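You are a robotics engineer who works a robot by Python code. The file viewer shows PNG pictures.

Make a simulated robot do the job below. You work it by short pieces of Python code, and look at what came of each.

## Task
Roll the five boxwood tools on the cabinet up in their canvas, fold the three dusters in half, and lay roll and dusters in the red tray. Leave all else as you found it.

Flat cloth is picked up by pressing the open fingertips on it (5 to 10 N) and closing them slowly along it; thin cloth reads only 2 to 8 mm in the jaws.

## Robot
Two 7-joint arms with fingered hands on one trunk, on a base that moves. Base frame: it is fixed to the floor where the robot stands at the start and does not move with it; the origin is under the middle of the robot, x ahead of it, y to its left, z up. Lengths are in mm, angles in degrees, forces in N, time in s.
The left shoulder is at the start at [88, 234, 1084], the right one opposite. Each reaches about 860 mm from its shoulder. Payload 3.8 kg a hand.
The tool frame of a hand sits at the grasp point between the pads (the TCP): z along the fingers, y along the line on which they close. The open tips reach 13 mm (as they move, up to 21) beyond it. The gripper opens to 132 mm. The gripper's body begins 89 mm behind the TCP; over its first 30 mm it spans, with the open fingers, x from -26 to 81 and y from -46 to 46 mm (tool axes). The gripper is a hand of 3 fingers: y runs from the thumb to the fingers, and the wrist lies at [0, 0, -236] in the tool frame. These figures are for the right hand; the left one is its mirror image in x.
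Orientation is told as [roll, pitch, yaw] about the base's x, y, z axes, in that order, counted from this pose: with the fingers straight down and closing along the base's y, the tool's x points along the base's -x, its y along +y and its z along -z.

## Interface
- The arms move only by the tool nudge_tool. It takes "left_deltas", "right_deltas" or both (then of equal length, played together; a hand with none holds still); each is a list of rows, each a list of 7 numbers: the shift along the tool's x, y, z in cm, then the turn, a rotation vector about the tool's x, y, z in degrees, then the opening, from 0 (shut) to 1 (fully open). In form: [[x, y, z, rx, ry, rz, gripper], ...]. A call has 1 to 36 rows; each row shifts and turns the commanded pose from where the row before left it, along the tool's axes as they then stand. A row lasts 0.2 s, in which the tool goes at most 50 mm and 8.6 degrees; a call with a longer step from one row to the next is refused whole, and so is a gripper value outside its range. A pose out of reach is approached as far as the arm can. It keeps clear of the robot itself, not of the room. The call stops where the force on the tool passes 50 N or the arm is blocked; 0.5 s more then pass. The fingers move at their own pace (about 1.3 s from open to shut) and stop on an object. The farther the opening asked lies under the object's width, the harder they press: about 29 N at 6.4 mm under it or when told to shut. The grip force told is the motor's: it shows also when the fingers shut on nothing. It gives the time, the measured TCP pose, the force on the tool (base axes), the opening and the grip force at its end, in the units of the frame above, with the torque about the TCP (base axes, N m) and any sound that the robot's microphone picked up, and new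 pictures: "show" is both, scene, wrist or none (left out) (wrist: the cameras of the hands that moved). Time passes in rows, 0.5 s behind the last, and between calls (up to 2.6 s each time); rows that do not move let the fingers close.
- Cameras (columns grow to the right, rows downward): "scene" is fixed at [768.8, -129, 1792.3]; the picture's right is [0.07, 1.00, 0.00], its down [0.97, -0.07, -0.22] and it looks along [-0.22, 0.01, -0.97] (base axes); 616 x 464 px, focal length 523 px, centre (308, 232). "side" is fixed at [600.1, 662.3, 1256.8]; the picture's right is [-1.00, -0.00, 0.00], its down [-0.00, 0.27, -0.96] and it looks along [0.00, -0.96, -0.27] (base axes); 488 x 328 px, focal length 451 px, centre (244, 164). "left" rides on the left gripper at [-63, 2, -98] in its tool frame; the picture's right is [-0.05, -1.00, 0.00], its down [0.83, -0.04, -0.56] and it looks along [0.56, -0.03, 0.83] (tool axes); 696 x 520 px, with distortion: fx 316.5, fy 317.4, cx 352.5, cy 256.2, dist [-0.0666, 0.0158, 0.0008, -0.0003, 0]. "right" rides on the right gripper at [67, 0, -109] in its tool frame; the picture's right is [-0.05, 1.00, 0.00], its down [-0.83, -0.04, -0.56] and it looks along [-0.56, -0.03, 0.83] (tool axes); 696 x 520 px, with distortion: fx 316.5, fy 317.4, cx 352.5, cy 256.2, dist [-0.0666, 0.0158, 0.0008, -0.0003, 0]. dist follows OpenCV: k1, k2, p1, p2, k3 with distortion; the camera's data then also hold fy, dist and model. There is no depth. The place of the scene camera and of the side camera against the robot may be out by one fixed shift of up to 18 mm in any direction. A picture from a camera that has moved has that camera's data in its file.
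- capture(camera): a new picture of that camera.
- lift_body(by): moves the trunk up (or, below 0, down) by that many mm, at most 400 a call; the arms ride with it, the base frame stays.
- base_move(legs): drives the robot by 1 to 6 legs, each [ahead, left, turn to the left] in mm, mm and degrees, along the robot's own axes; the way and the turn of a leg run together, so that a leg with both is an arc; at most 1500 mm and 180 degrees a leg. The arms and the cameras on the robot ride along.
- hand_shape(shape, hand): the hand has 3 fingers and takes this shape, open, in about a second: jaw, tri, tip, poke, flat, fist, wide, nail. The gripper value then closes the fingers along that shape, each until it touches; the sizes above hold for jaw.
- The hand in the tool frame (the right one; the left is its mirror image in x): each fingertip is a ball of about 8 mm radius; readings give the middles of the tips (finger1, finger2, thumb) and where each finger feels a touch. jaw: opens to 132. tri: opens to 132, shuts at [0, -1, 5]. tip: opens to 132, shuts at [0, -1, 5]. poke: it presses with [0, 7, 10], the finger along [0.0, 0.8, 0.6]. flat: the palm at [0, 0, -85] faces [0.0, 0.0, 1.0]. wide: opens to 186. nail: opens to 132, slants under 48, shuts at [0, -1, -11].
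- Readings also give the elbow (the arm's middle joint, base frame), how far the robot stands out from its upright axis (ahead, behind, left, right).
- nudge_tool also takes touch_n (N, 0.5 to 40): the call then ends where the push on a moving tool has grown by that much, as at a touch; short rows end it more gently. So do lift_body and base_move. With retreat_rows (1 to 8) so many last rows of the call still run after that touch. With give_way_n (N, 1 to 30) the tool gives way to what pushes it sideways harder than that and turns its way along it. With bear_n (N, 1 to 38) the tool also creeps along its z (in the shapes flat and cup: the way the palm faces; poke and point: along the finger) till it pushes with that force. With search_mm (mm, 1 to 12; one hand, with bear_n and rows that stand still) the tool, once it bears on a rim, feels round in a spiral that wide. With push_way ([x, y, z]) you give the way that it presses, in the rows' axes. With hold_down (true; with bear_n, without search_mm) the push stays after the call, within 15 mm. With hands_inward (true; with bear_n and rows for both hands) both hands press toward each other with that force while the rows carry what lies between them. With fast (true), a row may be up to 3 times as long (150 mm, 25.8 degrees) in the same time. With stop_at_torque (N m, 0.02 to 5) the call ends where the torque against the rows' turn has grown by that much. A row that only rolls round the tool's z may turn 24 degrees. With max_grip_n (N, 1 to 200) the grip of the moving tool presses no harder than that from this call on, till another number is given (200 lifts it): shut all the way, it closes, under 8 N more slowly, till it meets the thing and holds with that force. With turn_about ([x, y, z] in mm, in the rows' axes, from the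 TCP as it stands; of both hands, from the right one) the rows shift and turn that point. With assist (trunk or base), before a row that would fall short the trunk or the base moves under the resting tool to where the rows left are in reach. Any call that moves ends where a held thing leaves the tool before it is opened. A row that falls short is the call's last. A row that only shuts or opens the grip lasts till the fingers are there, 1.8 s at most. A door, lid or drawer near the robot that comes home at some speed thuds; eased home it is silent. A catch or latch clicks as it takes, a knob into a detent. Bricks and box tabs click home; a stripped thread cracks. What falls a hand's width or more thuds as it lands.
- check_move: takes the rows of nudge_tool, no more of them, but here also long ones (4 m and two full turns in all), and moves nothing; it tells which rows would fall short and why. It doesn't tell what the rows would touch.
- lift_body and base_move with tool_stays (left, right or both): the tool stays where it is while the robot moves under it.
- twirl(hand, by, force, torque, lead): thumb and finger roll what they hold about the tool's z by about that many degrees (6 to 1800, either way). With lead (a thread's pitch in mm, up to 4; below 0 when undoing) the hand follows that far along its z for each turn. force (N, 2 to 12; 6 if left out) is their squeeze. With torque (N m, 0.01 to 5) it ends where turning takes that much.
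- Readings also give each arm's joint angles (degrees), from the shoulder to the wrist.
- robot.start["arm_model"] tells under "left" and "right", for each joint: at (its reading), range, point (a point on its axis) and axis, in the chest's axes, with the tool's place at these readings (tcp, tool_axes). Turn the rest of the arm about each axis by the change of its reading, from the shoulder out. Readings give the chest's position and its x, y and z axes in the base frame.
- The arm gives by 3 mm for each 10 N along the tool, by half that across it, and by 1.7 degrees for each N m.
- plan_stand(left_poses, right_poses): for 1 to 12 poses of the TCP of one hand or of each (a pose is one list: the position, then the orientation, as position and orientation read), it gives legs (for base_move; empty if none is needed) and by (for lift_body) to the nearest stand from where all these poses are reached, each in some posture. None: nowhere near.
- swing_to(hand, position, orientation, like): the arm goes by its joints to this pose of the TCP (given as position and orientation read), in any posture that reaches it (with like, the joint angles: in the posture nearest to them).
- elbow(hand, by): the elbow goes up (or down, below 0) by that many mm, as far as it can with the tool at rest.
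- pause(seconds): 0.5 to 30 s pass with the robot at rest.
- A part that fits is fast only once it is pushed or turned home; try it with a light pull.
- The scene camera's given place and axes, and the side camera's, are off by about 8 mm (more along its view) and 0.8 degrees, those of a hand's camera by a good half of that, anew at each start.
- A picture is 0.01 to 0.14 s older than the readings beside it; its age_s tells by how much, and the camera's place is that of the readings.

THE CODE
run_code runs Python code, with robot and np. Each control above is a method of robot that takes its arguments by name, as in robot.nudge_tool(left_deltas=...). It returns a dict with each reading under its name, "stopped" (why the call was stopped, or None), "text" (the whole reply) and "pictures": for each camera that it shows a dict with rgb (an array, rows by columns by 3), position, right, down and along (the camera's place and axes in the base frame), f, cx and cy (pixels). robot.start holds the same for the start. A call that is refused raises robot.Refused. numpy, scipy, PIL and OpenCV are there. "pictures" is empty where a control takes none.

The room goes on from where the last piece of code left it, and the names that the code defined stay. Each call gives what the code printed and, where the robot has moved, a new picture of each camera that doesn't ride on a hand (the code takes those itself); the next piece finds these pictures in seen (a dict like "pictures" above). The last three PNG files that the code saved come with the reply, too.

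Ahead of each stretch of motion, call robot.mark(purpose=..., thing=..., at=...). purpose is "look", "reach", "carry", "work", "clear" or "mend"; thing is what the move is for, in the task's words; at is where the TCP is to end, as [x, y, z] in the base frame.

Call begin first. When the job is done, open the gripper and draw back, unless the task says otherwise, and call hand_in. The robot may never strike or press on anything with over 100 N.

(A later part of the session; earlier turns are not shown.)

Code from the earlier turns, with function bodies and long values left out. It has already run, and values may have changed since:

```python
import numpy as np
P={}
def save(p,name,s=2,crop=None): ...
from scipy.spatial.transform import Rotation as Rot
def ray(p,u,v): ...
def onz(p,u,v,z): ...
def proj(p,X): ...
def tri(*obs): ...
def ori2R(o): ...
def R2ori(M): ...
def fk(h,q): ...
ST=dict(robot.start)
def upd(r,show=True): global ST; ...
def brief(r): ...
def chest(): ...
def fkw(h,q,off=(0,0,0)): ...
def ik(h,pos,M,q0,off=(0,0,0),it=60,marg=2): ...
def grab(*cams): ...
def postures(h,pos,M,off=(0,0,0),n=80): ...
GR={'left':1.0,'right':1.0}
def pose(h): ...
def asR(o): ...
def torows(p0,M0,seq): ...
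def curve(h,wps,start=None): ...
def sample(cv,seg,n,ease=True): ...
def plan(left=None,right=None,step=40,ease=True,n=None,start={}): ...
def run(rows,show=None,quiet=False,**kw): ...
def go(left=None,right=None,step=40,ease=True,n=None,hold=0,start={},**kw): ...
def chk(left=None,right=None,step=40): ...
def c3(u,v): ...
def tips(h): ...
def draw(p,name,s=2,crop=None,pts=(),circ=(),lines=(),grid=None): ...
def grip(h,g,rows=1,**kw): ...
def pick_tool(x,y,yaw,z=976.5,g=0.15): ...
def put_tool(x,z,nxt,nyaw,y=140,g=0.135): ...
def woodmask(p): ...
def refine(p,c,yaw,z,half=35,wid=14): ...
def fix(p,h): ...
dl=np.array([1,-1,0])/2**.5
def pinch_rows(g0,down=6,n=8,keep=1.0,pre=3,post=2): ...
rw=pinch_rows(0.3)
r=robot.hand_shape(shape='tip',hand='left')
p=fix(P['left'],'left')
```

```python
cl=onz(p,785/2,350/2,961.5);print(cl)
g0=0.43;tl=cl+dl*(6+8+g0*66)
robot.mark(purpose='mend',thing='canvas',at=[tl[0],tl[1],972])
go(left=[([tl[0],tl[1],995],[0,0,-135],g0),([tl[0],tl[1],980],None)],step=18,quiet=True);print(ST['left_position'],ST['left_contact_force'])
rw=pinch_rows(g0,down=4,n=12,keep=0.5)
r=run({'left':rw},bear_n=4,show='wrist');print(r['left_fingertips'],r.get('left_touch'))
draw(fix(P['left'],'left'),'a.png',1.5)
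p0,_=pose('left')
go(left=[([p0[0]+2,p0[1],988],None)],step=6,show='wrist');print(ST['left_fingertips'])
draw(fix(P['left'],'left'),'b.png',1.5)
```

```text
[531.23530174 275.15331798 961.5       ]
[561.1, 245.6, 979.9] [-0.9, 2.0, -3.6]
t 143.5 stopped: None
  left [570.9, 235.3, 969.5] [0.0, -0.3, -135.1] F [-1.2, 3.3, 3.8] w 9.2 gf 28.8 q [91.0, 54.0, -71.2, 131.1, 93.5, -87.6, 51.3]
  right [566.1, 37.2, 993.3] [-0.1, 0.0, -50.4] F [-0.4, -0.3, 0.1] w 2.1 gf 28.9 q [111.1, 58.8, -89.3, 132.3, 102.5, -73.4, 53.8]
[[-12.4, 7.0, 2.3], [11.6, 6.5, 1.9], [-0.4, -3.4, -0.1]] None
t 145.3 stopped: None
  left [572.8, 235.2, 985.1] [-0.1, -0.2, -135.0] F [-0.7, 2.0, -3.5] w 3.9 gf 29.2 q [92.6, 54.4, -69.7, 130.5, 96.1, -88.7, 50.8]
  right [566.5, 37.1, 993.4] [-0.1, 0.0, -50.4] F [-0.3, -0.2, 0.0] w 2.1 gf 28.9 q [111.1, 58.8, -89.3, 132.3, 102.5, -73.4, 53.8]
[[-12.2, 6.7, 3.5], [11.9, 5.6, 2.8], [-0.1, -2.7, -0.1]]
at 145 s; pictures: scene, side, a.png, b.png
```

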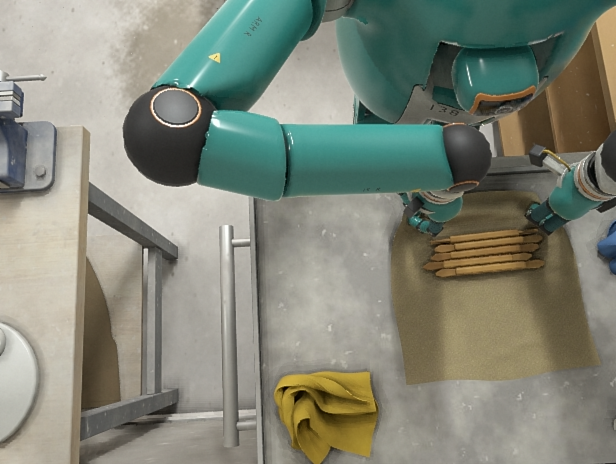

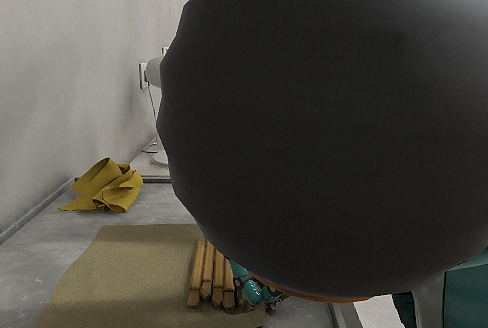

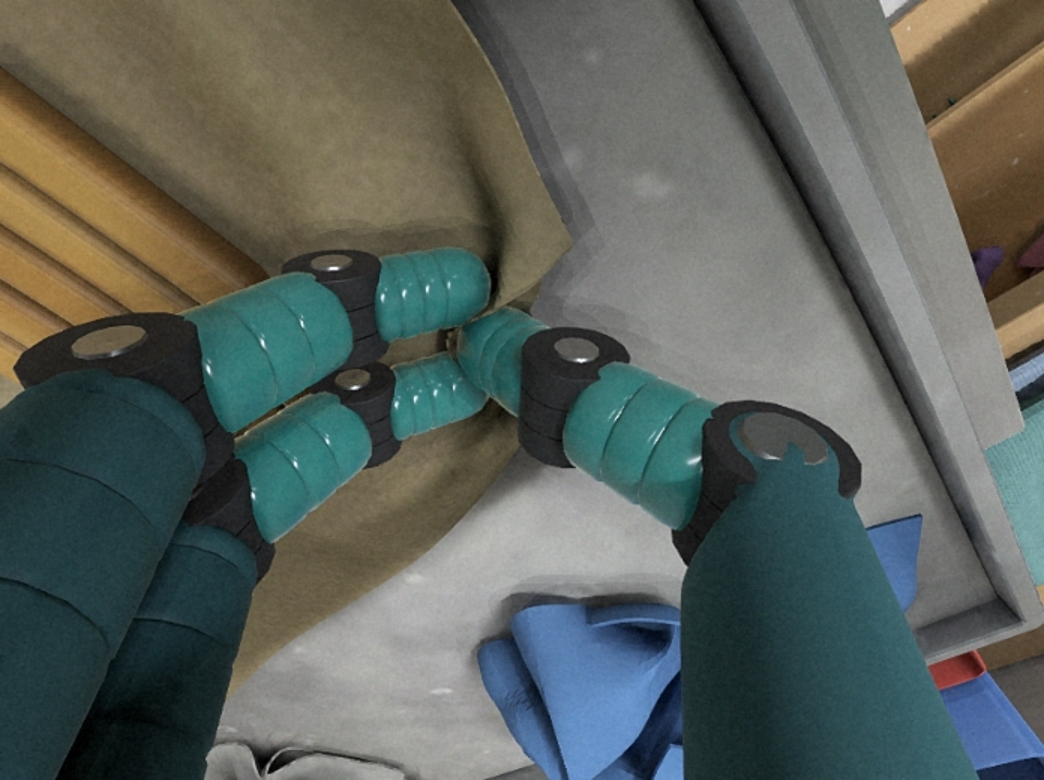

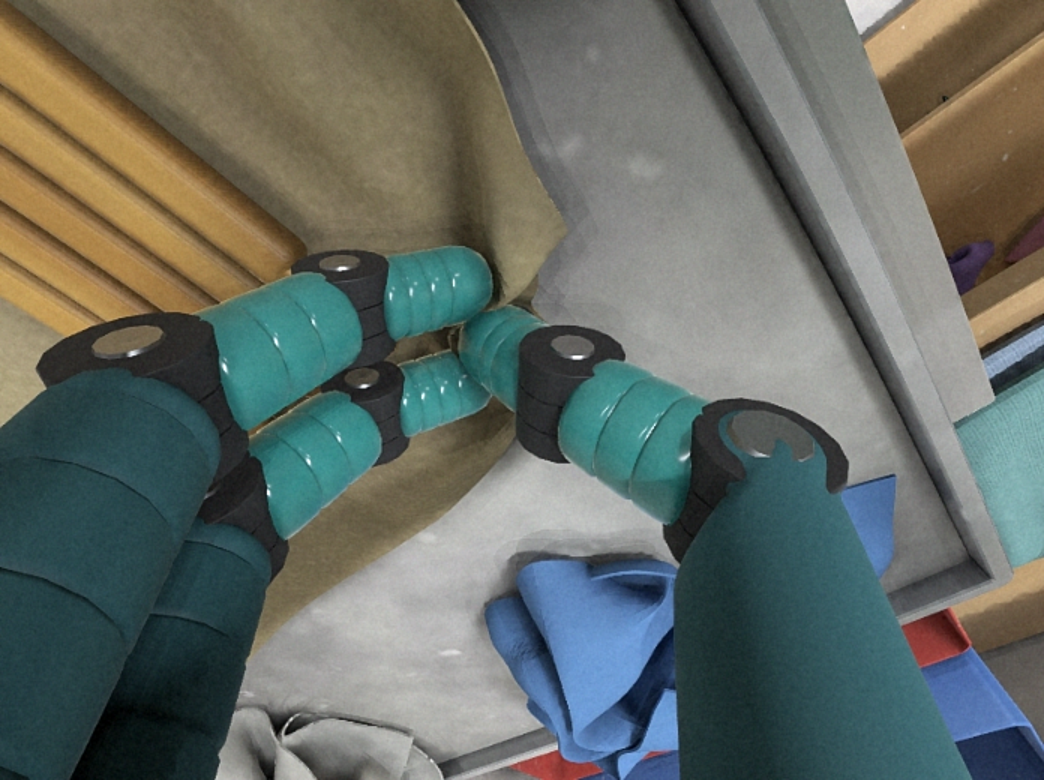

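```python
def Ryz(th,ps,roll=0): return Rot.from_euler('x',roll,degrees=True).as_matrix()@Rot.from_euler('y',th,degrees=True).as_matrix()@ori2R([0,0,ps])
robot.mark(purpose='work',thing='canvas',at=[618,35,1022])
Wr=[([583,36,1012],Ryz(14,-50)),([618,35,1022],Ryz(36,-50))];Wl=[([582,237,1003],Ryz(14,-135)),([611,239,1015],Ryz(36,-135))]
chk(right=Wr+[([680,35,1005],Ryz(60,-50))],left=Wl+[([670,239,1000],Ryz(60,-135))])
go(right=Wr,left=Wl,step=22,show='both');print(ST['left_fingertips'],ST['right_fingertips'])
draw(fix(P['right'],'right'),'a.png',1.5);draw(fix(P['left'],'left'),'b.png',1.5);draw(P['scene'],'c.png',4,(360,150,616,400))
```

```text
left hand would fall short: row 10 (row 10: joint 5, 6 at its end (1 is at the shoulder); short by 7.0 mm and 2.0 degrees; the last pose is in reach with the trunk moved by -50.0 mm; with assist the robot looks for a place from which the rows are in reach)
right hand would fall short: row 9, 10 (row 9: joint 6 at its end (1 is at the shoulder); short by 4.0 mm and 1.0 degrees; the last pose is in reach with the trunk moved by -50.0 mm; with assist the robot looks for a place from which the rows are in reach)
left fingertips at the last pose, as now bent (base frame): [[665.0, 225.0, 1001.0], [674.0, 243.0, 987.0], [669.0, 241.0, 1002.0]]
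right fingertips at the last pose, as now bent (base frame): [[676.0, 43.0, 1014.0], [684.0, 31.0, 992.0], [681.0, 35.0, 1006.0]]
t 148.2 stopped: None
  left [611.5, 238.9, 1015.5] [-27.2, -24.5, -129.2] F [-1.4, 2.2, -4.6] w 3.5 gf 29.0 q [93.3, 46.2, -73.6, 91.2, 126.3, -103.7, 23.0]
  right [618.0, 35.1, 1021.8] [-29.1, 22.4, -55.8] F [-0.3, 0.2, 0.0] w 0.9 gf 29.2 q [103.3, 47.9, -87.9, 89.7, 133.9, -97.7, 20.5]
[[-12.2, 6.7, 3.5], [13.0, 4.5, 3.0], [-0.1, -2.7, -0.1]] [[11.5, -3.1, 0.2], [-12.0, 6.9, 3.7], [0.0, -0.4, -0.8]]
at 148 s; pictures: scene, side, a.png, b.png, c.png
```

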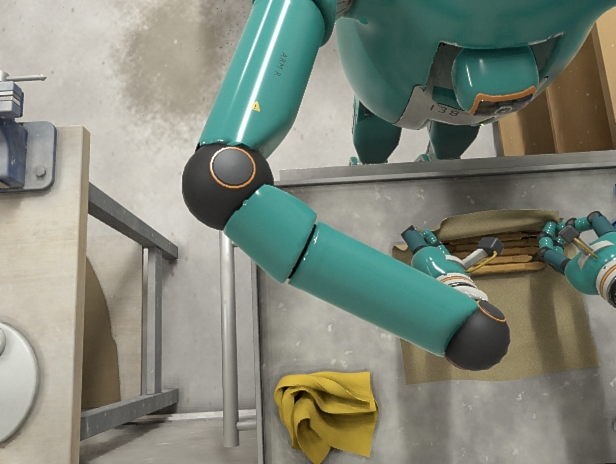

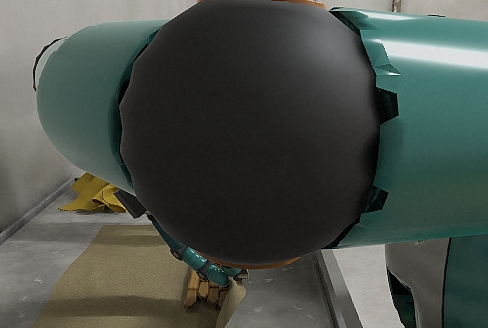

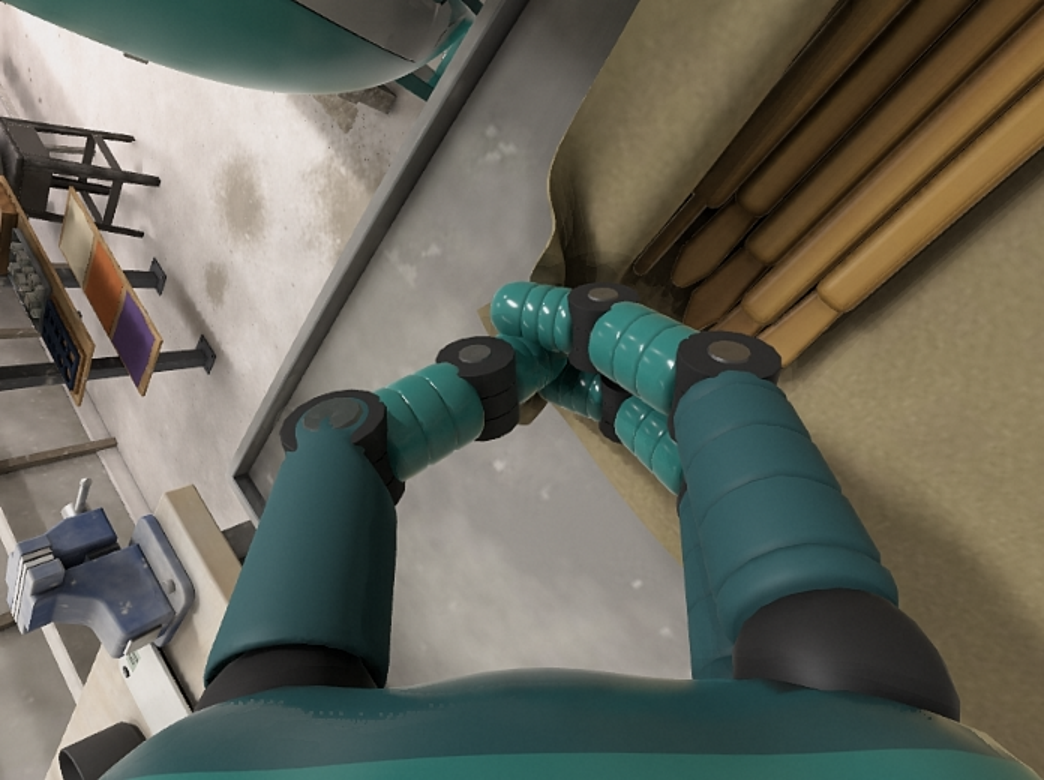

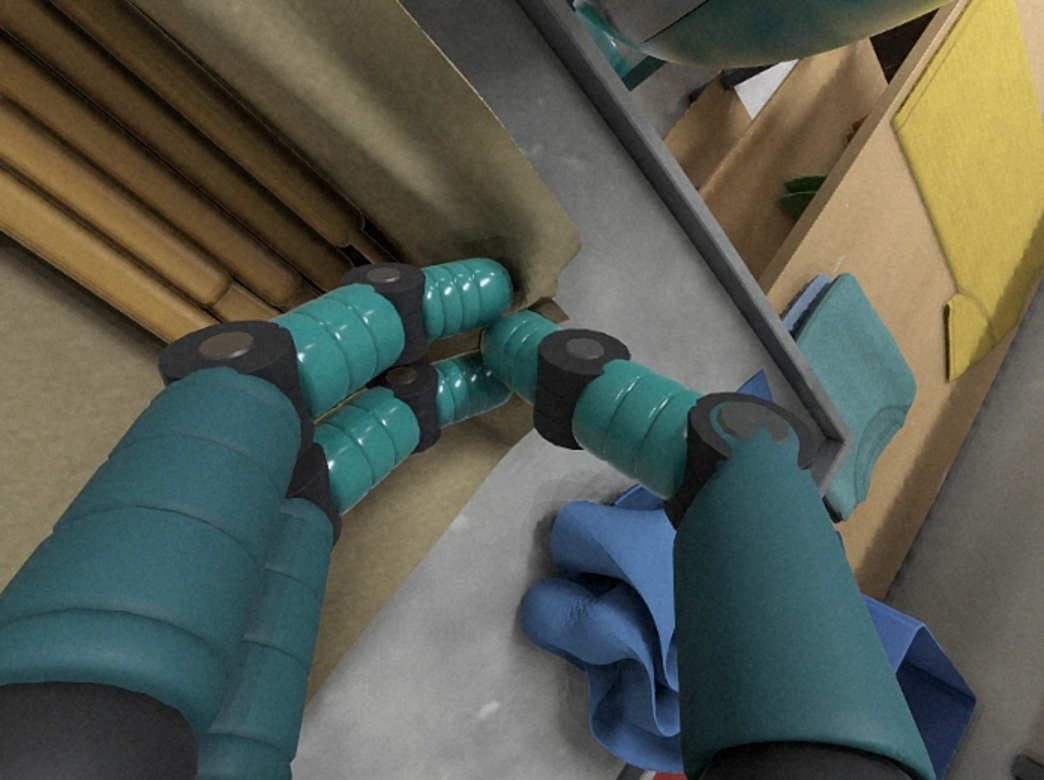

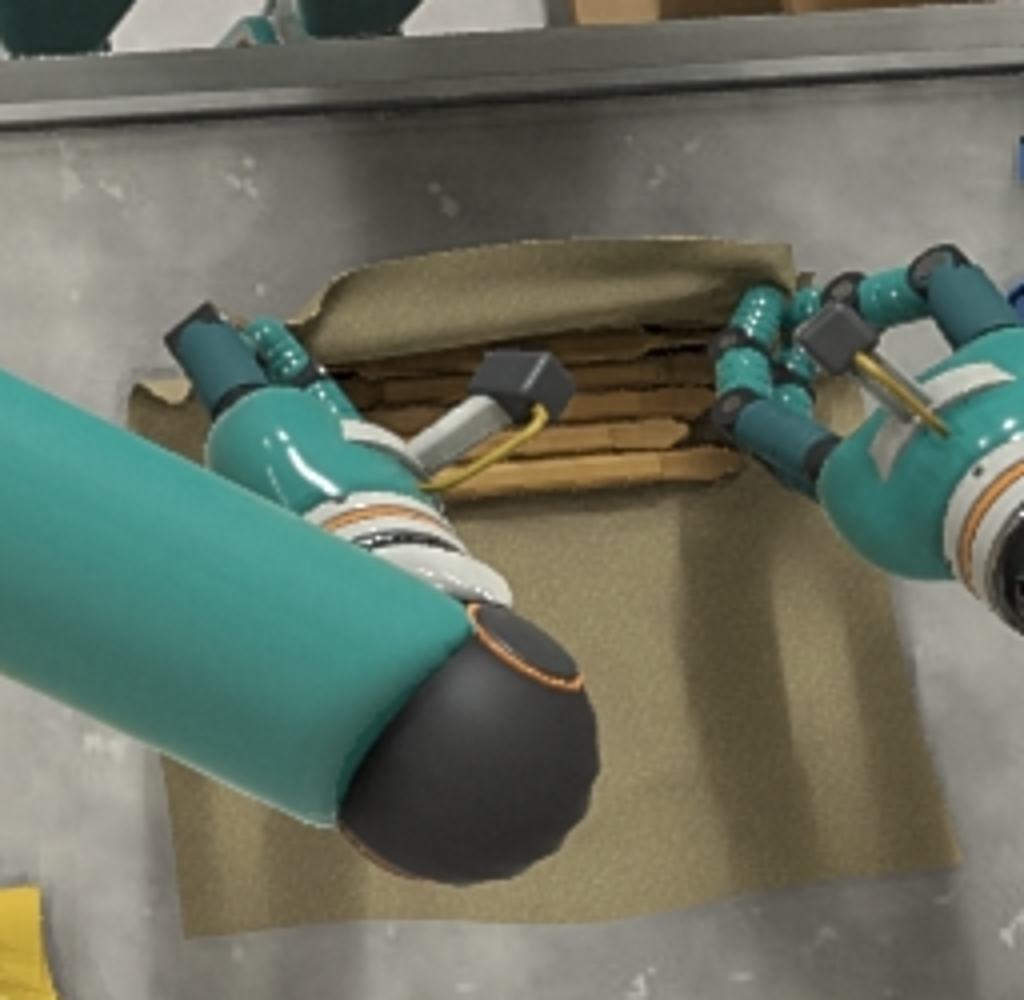

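```python
robot.mark(purpose='work',thing='canvas',at=[668,35,1008])
go(right=[([645,35,1019],Ryz(45,-50)),([668,35,1008],Ryz(52,-50))],left=[([638,239,1013],Ryz(45,-135)),([660,239,1003],Ryz(52,-135))],step=14,show='both');print(ST['left_fingertips'],ST['right_fingertips'])
draw(fix(P['right'],'right'),'a.png',1.5);draw(fix(P['left'],'left'),'b.png',1.5);draw(P['scene'],'c.png',4,(360,150,616,400))
```

```text
t 150.5 stopped: None
  left [659.8, 238.9, 1002.1] [-41.8, -33.6, -121.7] F [-1.4, 2.4, -4.9] w 3.5 gf 28.8 q [97.1, 33.0, -89.2, 58.4, 138.1, -115.2, 3.6]
  right [668.4, 35.1, 1008.2] [-44.4, 30.5, -62.2] F [-0.3, -0.1, -0.2] w 0.9 gf 29.1 q [101.0, 31.4, -97.3, 54.2, 143.0, -115.5, 2.9]
[[-12.2, 6.7, 3.5], [13.0, 4.5, 3.0], [-0.1, -2.7, -0.1]] [[11.5, -3.1, 0.2], [-12.0, 6.9, 3.7], [0.0, -0.4, -0.8]]
at 151 s; pictures: scene, side, a.png, b.png, c.png
```

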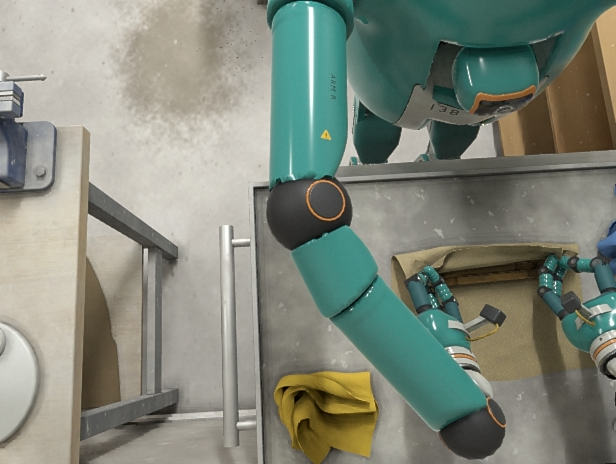

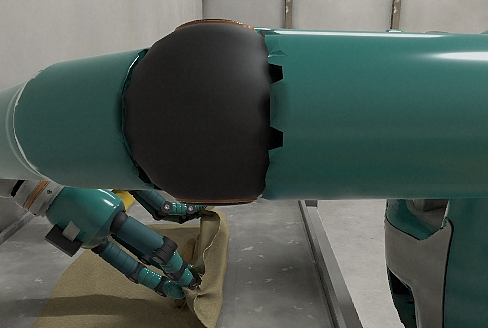

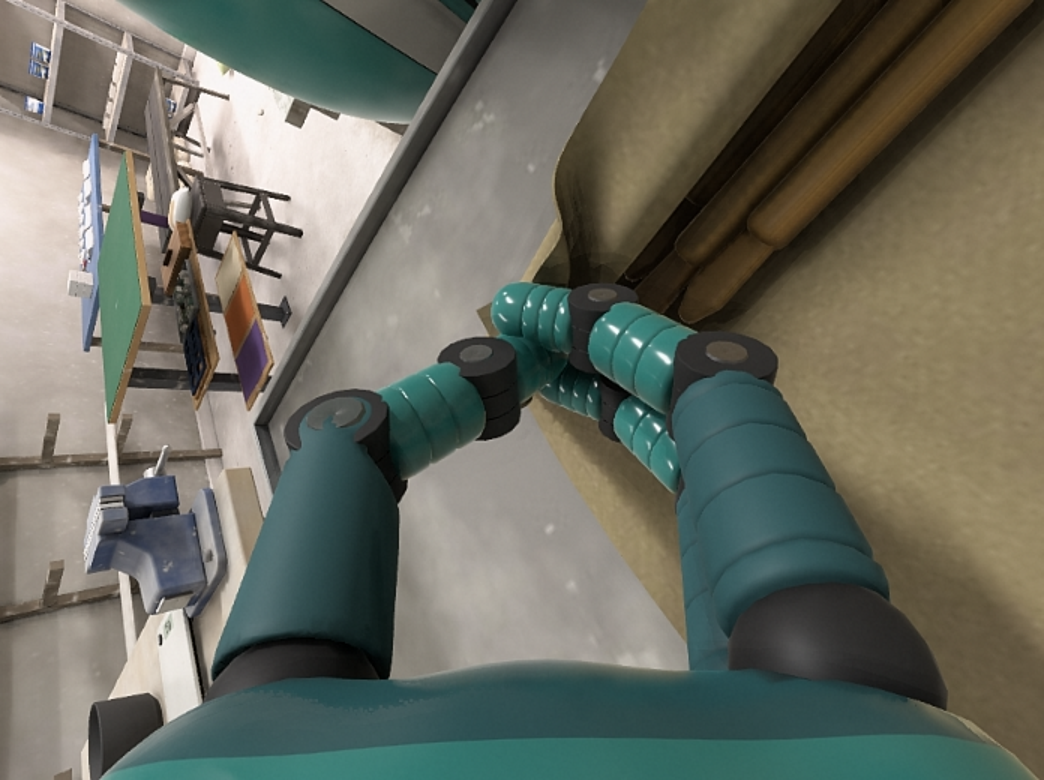

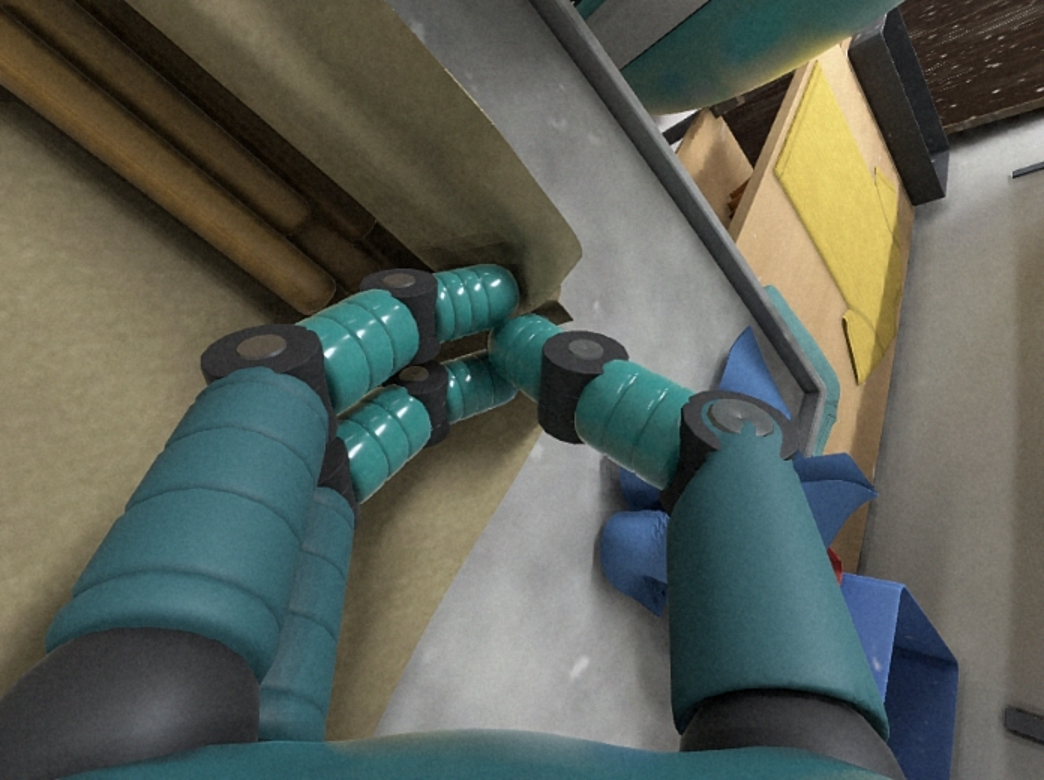

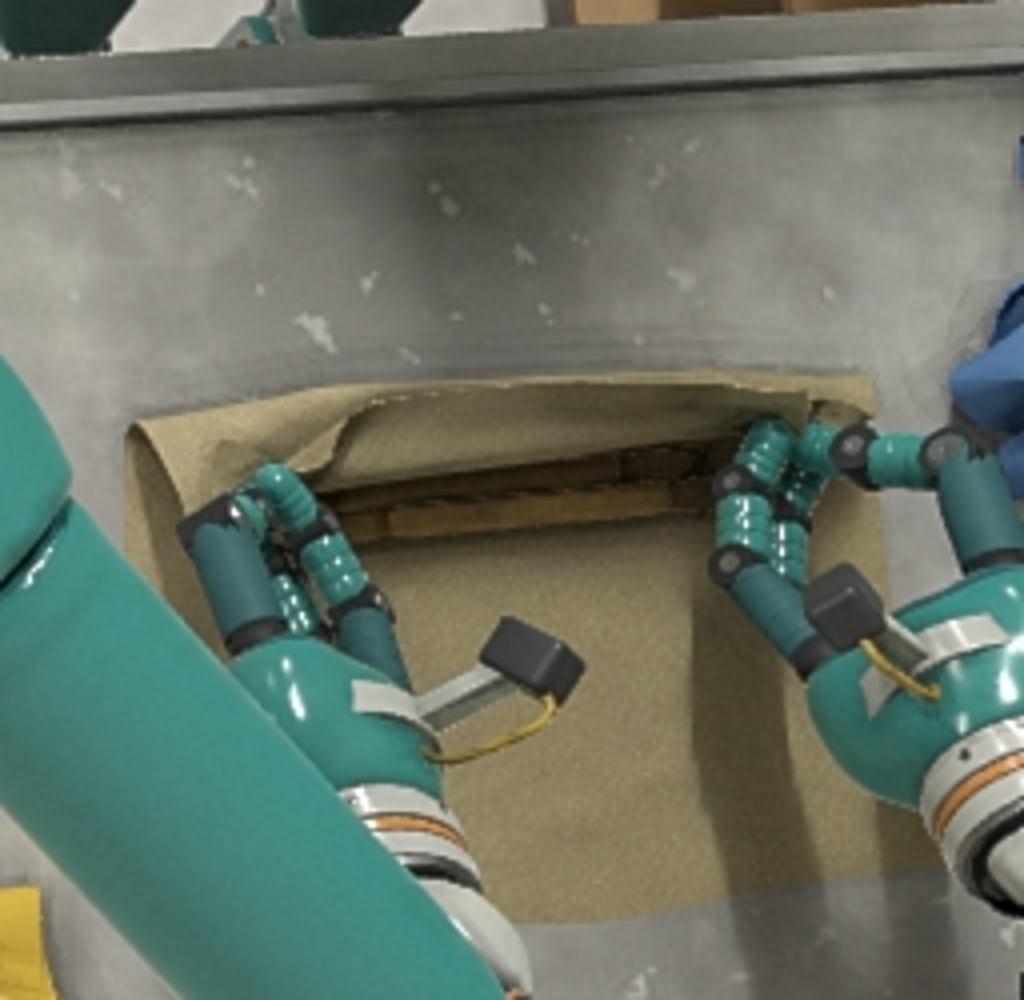

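```python
SC=dict(P['scene']);SC['position']=SC['position']+np.array([2,-15,0])
def fixS(p): 
    q=dict(p);q['position']=np.array(p['position'])+np.array([2,-15,0]);return q
def fixD(p):
    q=dict(p);q['position']=np.array(p['position'])+np.array([-5,0,-9]);return q
pr=fix(P['right'],'right');pl=fix(P['left'],'left')
s=lambda u,v:(360+u/4,150+v/4)
print('fold',[onz(SC,*s(*q),970).round() for q in((130,425),(330,385),(600,372),(870,375))])
print('far rod',[onz(SC,*s(*q),963).round() for q in((390,540),(660,515))],onz(pr,775/1.5,250/1.5,963).round(),onz(pl,320/1.5,312/1.5,963).round())
print('kink L',tri((SC,*s(806,392)),(pl,581/1.5,245/1.5)))
print('kink R',tri((SC,*s(365,403)),(pr,558/1.5,160/1.5)))
draw(fixD(P['side']),'a.png',8,(130,190,260,328),pts=[[650,y,z] for y in(239,) for z in(962,980,1000,1020)]+[[x,280,962] for x in(620,640,660,680)])
```

```text
fold [array([633.,   0., 970.]), array([622.,  82., 970.]), array([624., 191., 970.]), array([632., 299., 970.])]
far rod [array([685., 100., 963.]), array([682., 209., 963.])] [676.  93. 963.] [672. 201. 963.]
kink L (array([ 649.1,  232. , 1035.6]), [6.0, 6.0])
kink R (array([ 640.4,   77.2, 1019.7]), [3.7, 3.7])
at 151 s; pictures: a.png
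```

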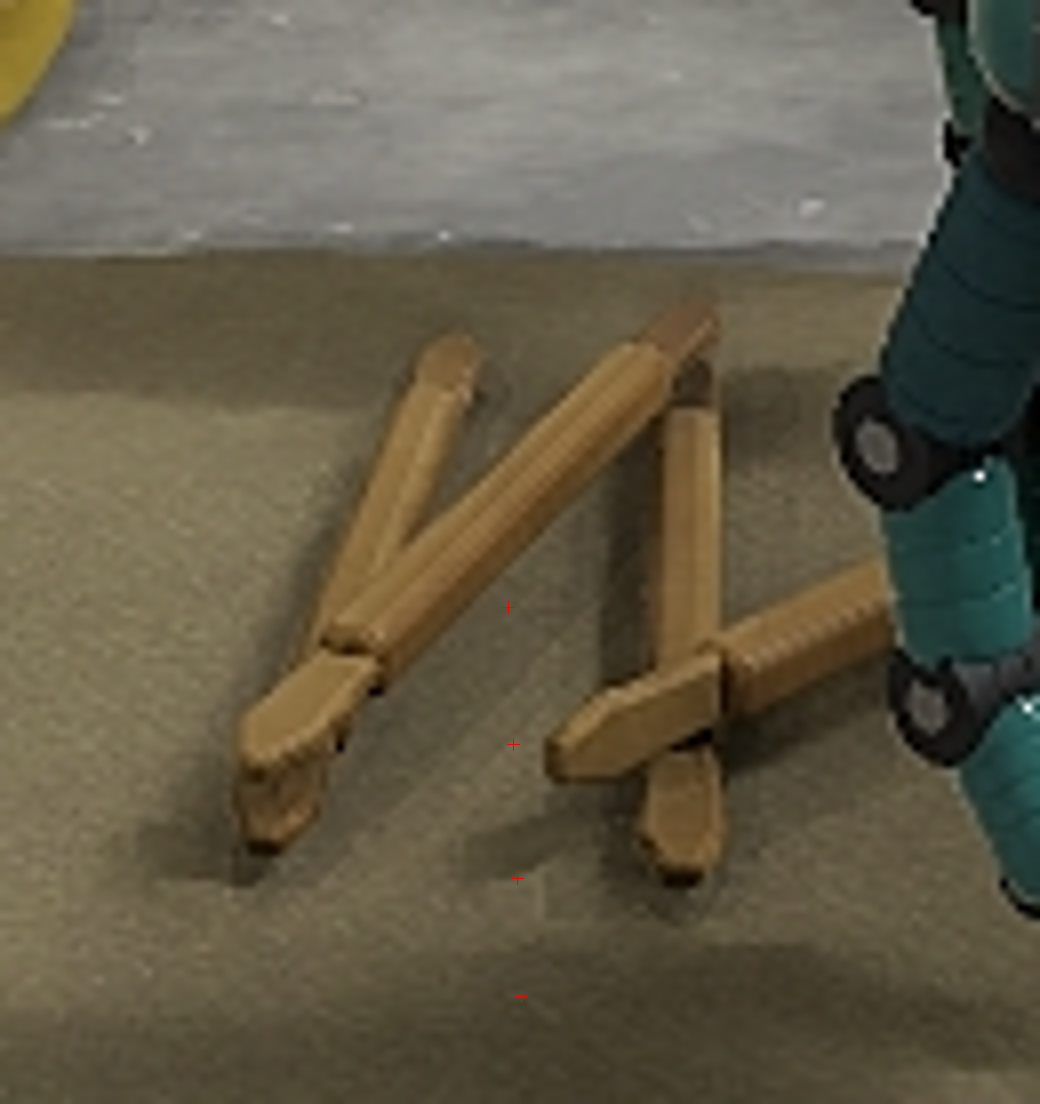

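```python
D8,S8=grab('side','scene')
draw(fixD(D8),'a.png',8,(130,190,260,328),pts=[[650,y,z] for y in(239,) for z in(962,980,1000,1020)]+[[x,150,962] for x in(620,640,660,680)])
```

```text
at 153 s; pictures: a.png
```

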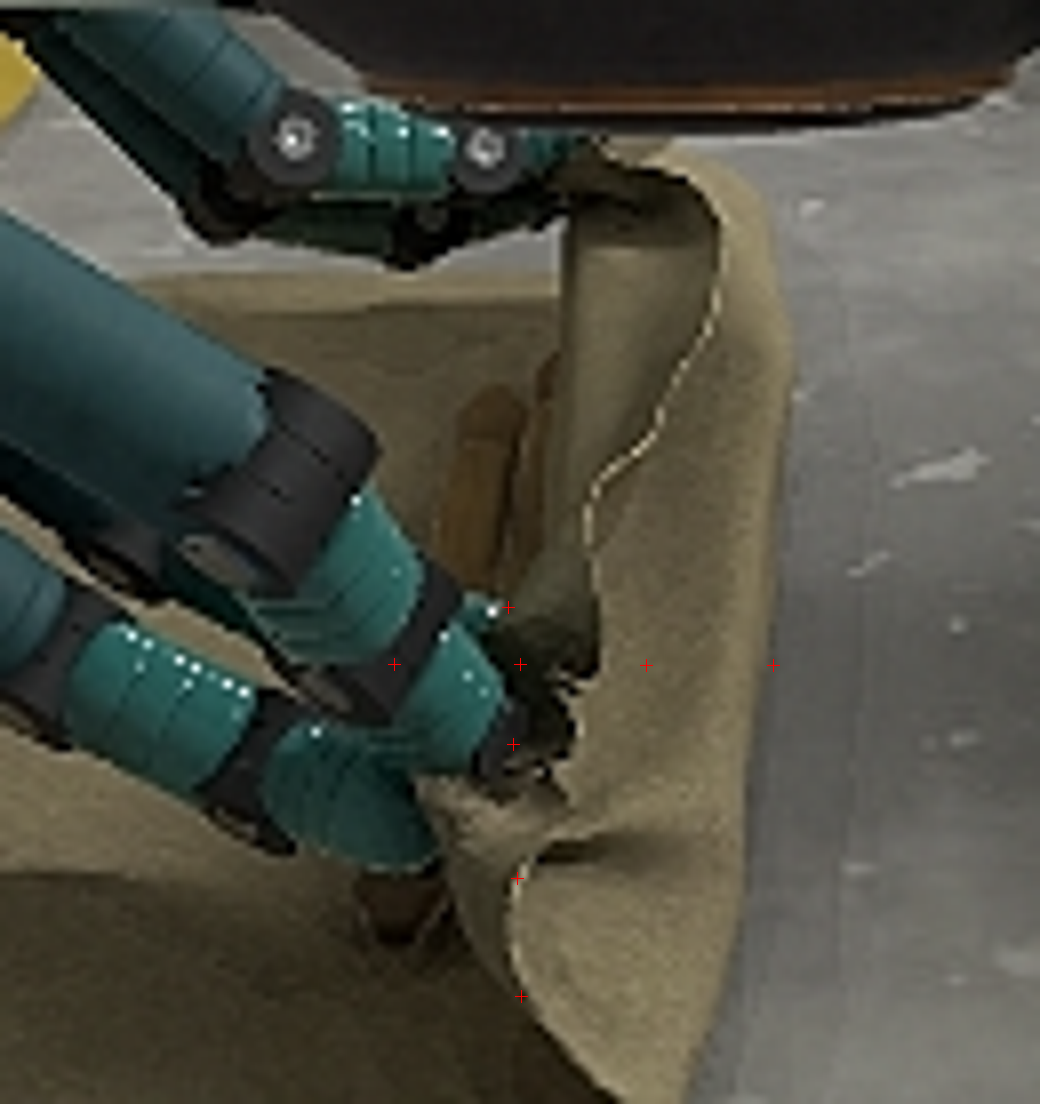

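```python
robot.mark(purpose='work',thing='canvas',at=[680,35,1000])
go(right=[([681,35,999],Ryz(50,-50))],left=[([673,239,995],Ryz(50,-135))],step=8,quiet=True)
robot.mark(purpose='clear',thing='canvas',at=[715,35,1050])
run({h:[[0,0,-0.15,0,0,0,0.12],[0,0,-0.3,0,0,0,0.22],[0,0,-0.4,0,0,0,0.28]] for h in('left','right')},quiet=True)
go(right=[([705,35,1025],Ryz(40,-50)),([712,30,1055],Ryz(15,-60))],left=[([697,239,1021],Ryz(40,-135)),([705,250,1055],Ryz(15,-125))],step=35,show='both')
D8,=grab('side')
draw(fix(P['right'],'right'),'a.png',1.5);draw(fixD(D8),'b.png',7,(130,190,290,328),pts=[[x,150,962] for x in(620,640,660,680)]);draw(P['scene'],'c.png',4,(360,150,616,400))
```

```text
t 157.8 stopped: None
  left [705.1, 249.4, 1053.9] [-12.4, -9.1, -124.3] F [-1.3, 2.1, -3.7] w 37.0 gf 0.1 q [115.8, 49.1, -96.9, 85.1, 127.2, -88.7, 18.2]
  right [712.2, 29.8, 1054.5] [-13.3, 7.4, -61.1] F [-0.2, -0.4, -0.1] w 38.4 gf 0.0 q [120.7, 47.1, -104.9, 82.9, 132.0, -85.6, 19.6]
at 158 s; pictures: scene, side, a.png, b.png, c.png
```

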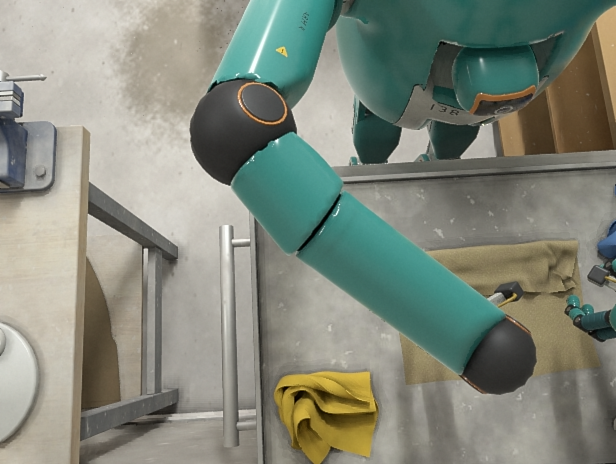

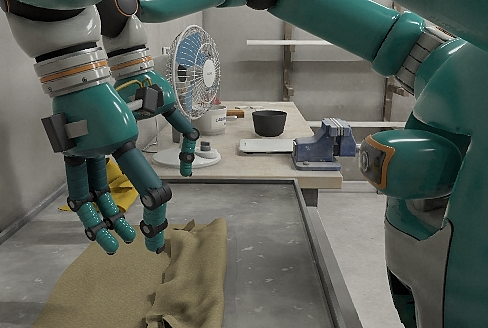

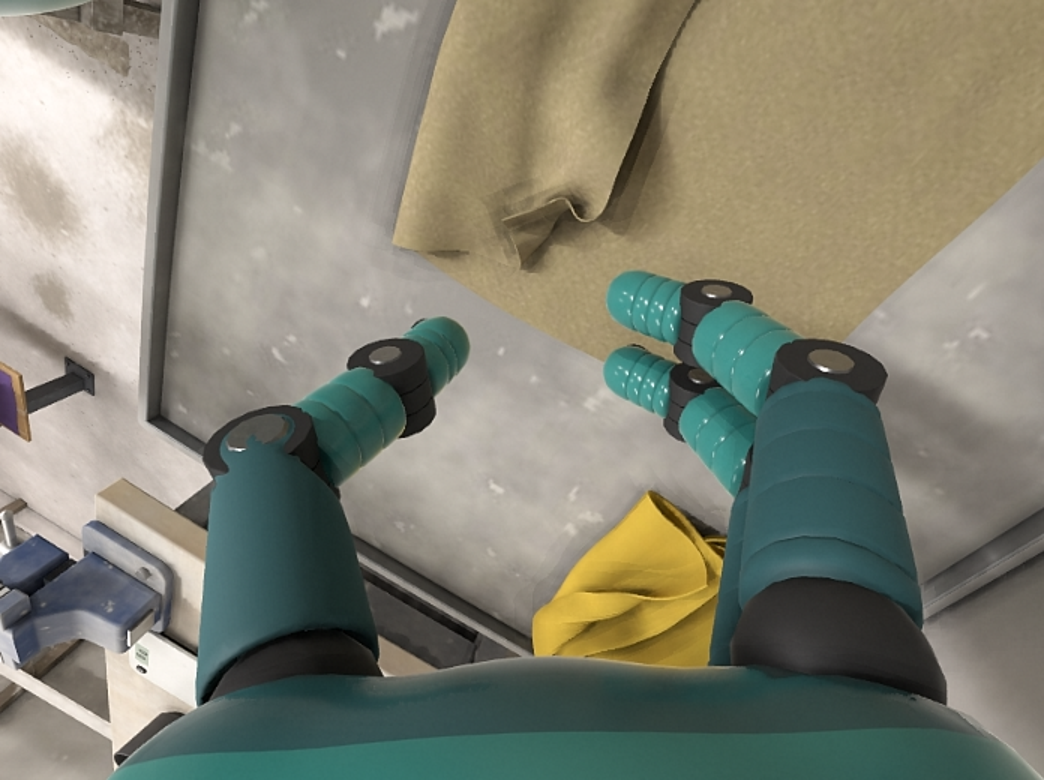

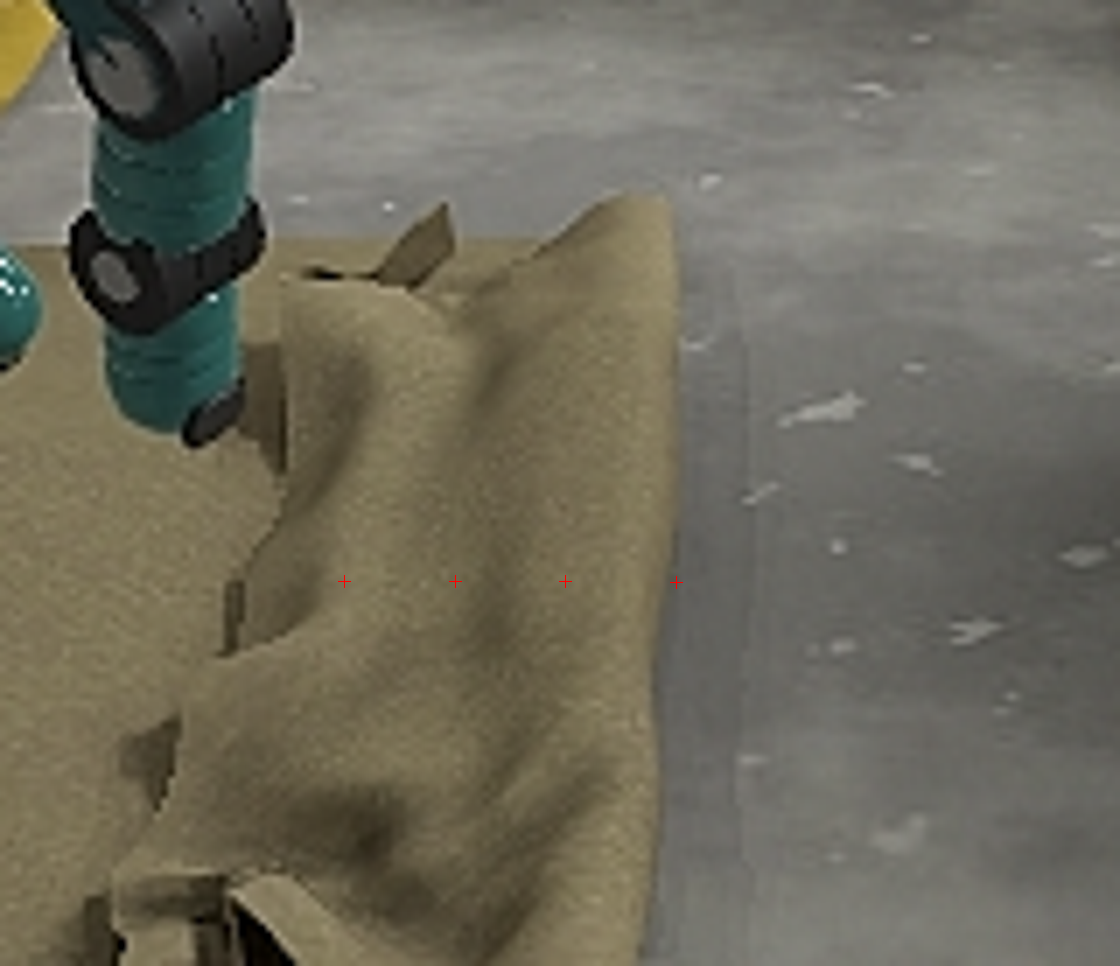

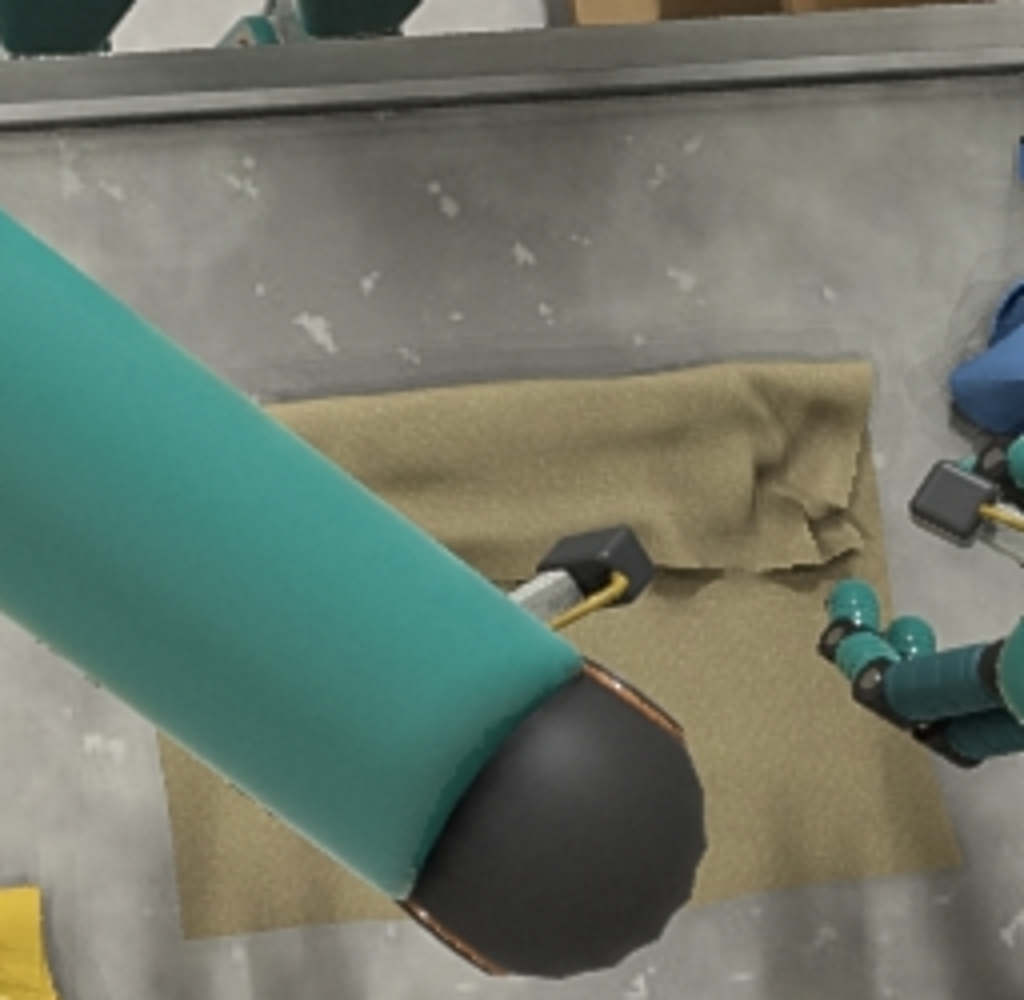

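```python
SC=fixS(S8)
print(onz(SC,*s(186,940),961.5).round(),onz(SC,*s(962,862),961.5).round())
L9,R9=grab('left','right');L9=fix(L9,'left');R9=fix(R9,'right')
draw(L9,'a.png',1.5,grid=(961.5,range(600,900,20),range(100,360,20)))
def reach(h,pos,M,off=(0,0,0),q0=None):
    q,e=ik(h,pos,M,q0 if q0 is not None else ST[h+'_joint angles'],off,it=100);return round(e,1),q.round().tolist()
for off in((0,0,0),(-50,0,0)):
  for th in(-20,-35,-50):
    print(off,th,reach('right',[600,45,995],Ryz(th,-135),off),reach('left',[590,270,995],Ryz(th,-45),off))
  print(reach('right',[800,40,972],Ryz(0,-135),off),reach('left',[790,285,972],Ryz(0,-45),off))
```

```text
[831.   3. 962.] [823. 304. 962.]
(0, 0, 0) -20 (np.float64(0.2), [149.0, 43.0, -129.0, 140.0, 83.0, -40.0, 162.0]) (np.float64(9.1), [160.0, 38.0, -145.0, 142.0, 82.0, -24.0, 162.0])
(0, 0, 0) -35 (np.float64(30.3), [119.0, 47.0, -99.0, 142.0, 67.0, -80.0, 170.0]) (np.float64(52.8), [139.0, 47.0, -121.0, 142.0, 70.0, -58.0, 170.0])
(0, 0, 0) -50 (np.float64(54.1), [96.0, 35.0, -86.0, 142.0, 45.0, -113.0, 170.0]) (np.float64(81.1), [96.0, 37.0, -87.0, 142.0, 47.0, -113.0, 170.0])
(np.float64(0.0), [122.0, 37.0, -122.0, 76.0, 131.0, -62.0, 89.0]) (np.float64(0.0), [117.0, 47.0, -115.0, 83.0, 121.0, -65.0, 91.0])
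(-50, 0, 0) -20 (np.float64(0.0), [146.0, 43.0, -132.0, 131.0, 89.0, -38.0, 150.0]) (np.float64(0.0), [132.0, 59.0, -117.0, 136.0, 82.0, -55.0, 147.0])
(-50, 0, 0) -35 (np.float64(0.3), [127.0, 50.0, -111.0, 141.0, 60.0, -68.0, 170.0]) (np.float64(16.9), [136.0, 52.0, -124.0, 142.0, 60.0, -58.0, 170.0])
(-50, 0, 0) -50 (np.float64(24.6), [104.0, 44.0, -95.0, 142.0, 43.0, -98.0, 170.0]) (np.float64(49.8), [108.0, 48.0, -100.0, 142.0, 44.0, -93.0, 170.0])
(np.float64(0.3), [116.0, 31.0, -120.0, 57.0, 133.0, -69.0, 80.0]) (np.float64(0.0), [113.0, 40.0, -113.0, 65.0, 123.0, -70.0, 82.0])
at 158 s; pictures: a.png
```

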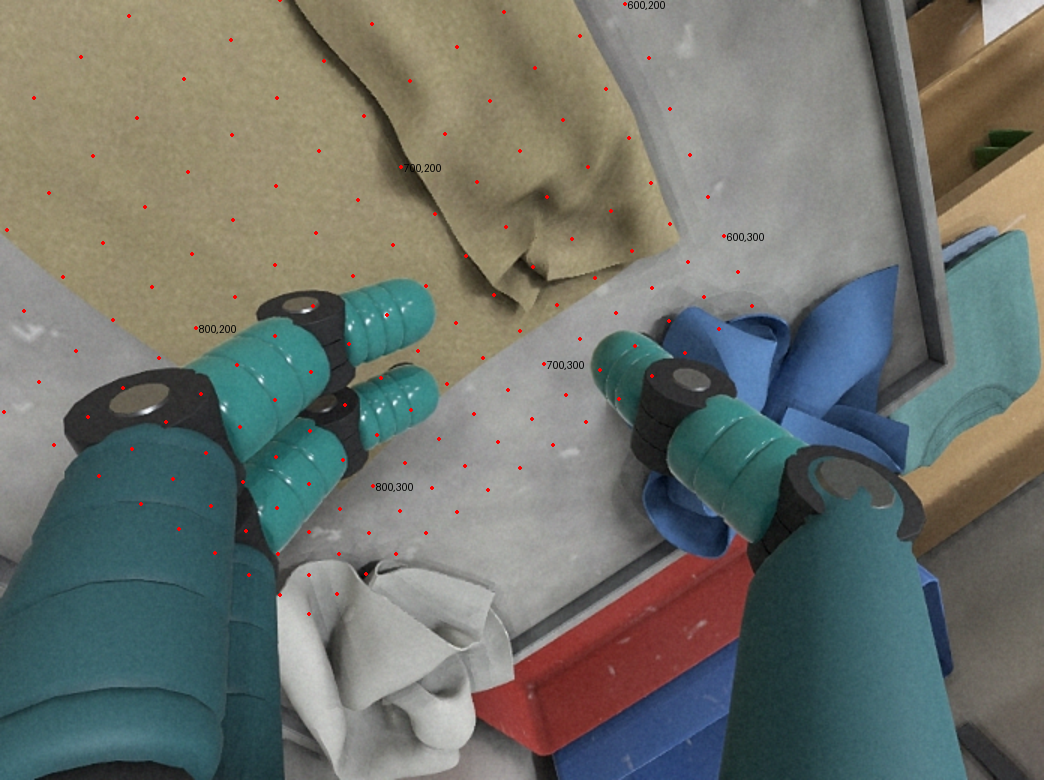

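```python
g0=0.42
dr=np.array([-1,1,0])/2**.5;dl=np.array([-1,-1,0])/2**.5
cr=np.array([829,2,961.5]);cl=np.array([818,300,961.5])
tr=cr+dr*(6+8+g0*66);tl=cl+dl*(6+8+g0*66)
robot.mark(purpose='reach',thing='canvas',at=[tr[0],tr[1],975])
go(right=[([770,30,1045],[0,0,5],g0),([tr[0],tr[1],1010],[0,0,45],g0)],left=[([762,265,1048],[0,0,-190],g0),([tl[0],tl[1],1010],[0,0,-225],g0)],step=45,show='wrist')
draw(fix(P['right'],'right'),'a.png',1.5,circ=[(t,8) for t in tips('right')],pts=[cr])
draw(fix(P['left'],'left'),'b.png',1.5,circ=[(t,8) for t in tips('left')],pts=[cl])
```

```text
t 161.2 stopped: None
  left [788.4, 271.5, 1010.2] [-0.1, -0.1, 135.2] F [-0.8, 2.1, -3.2] w 54.5 gf 0.1 q [105.9, 49.1, -88.6, 81.7, 106.0, -83.0, -82.0]
  right [800.0, 32.5, 1010.1] [-0.3, -0.1, 45.2] F [0.1, -0.4, 0.4] w 54.7 gf 0.0 q [108.9, 44.1, -92.6, 76.4, 109.0, -81.0, -83.5]
at 161 s; pictures: scene, side, a.png, b.png
```

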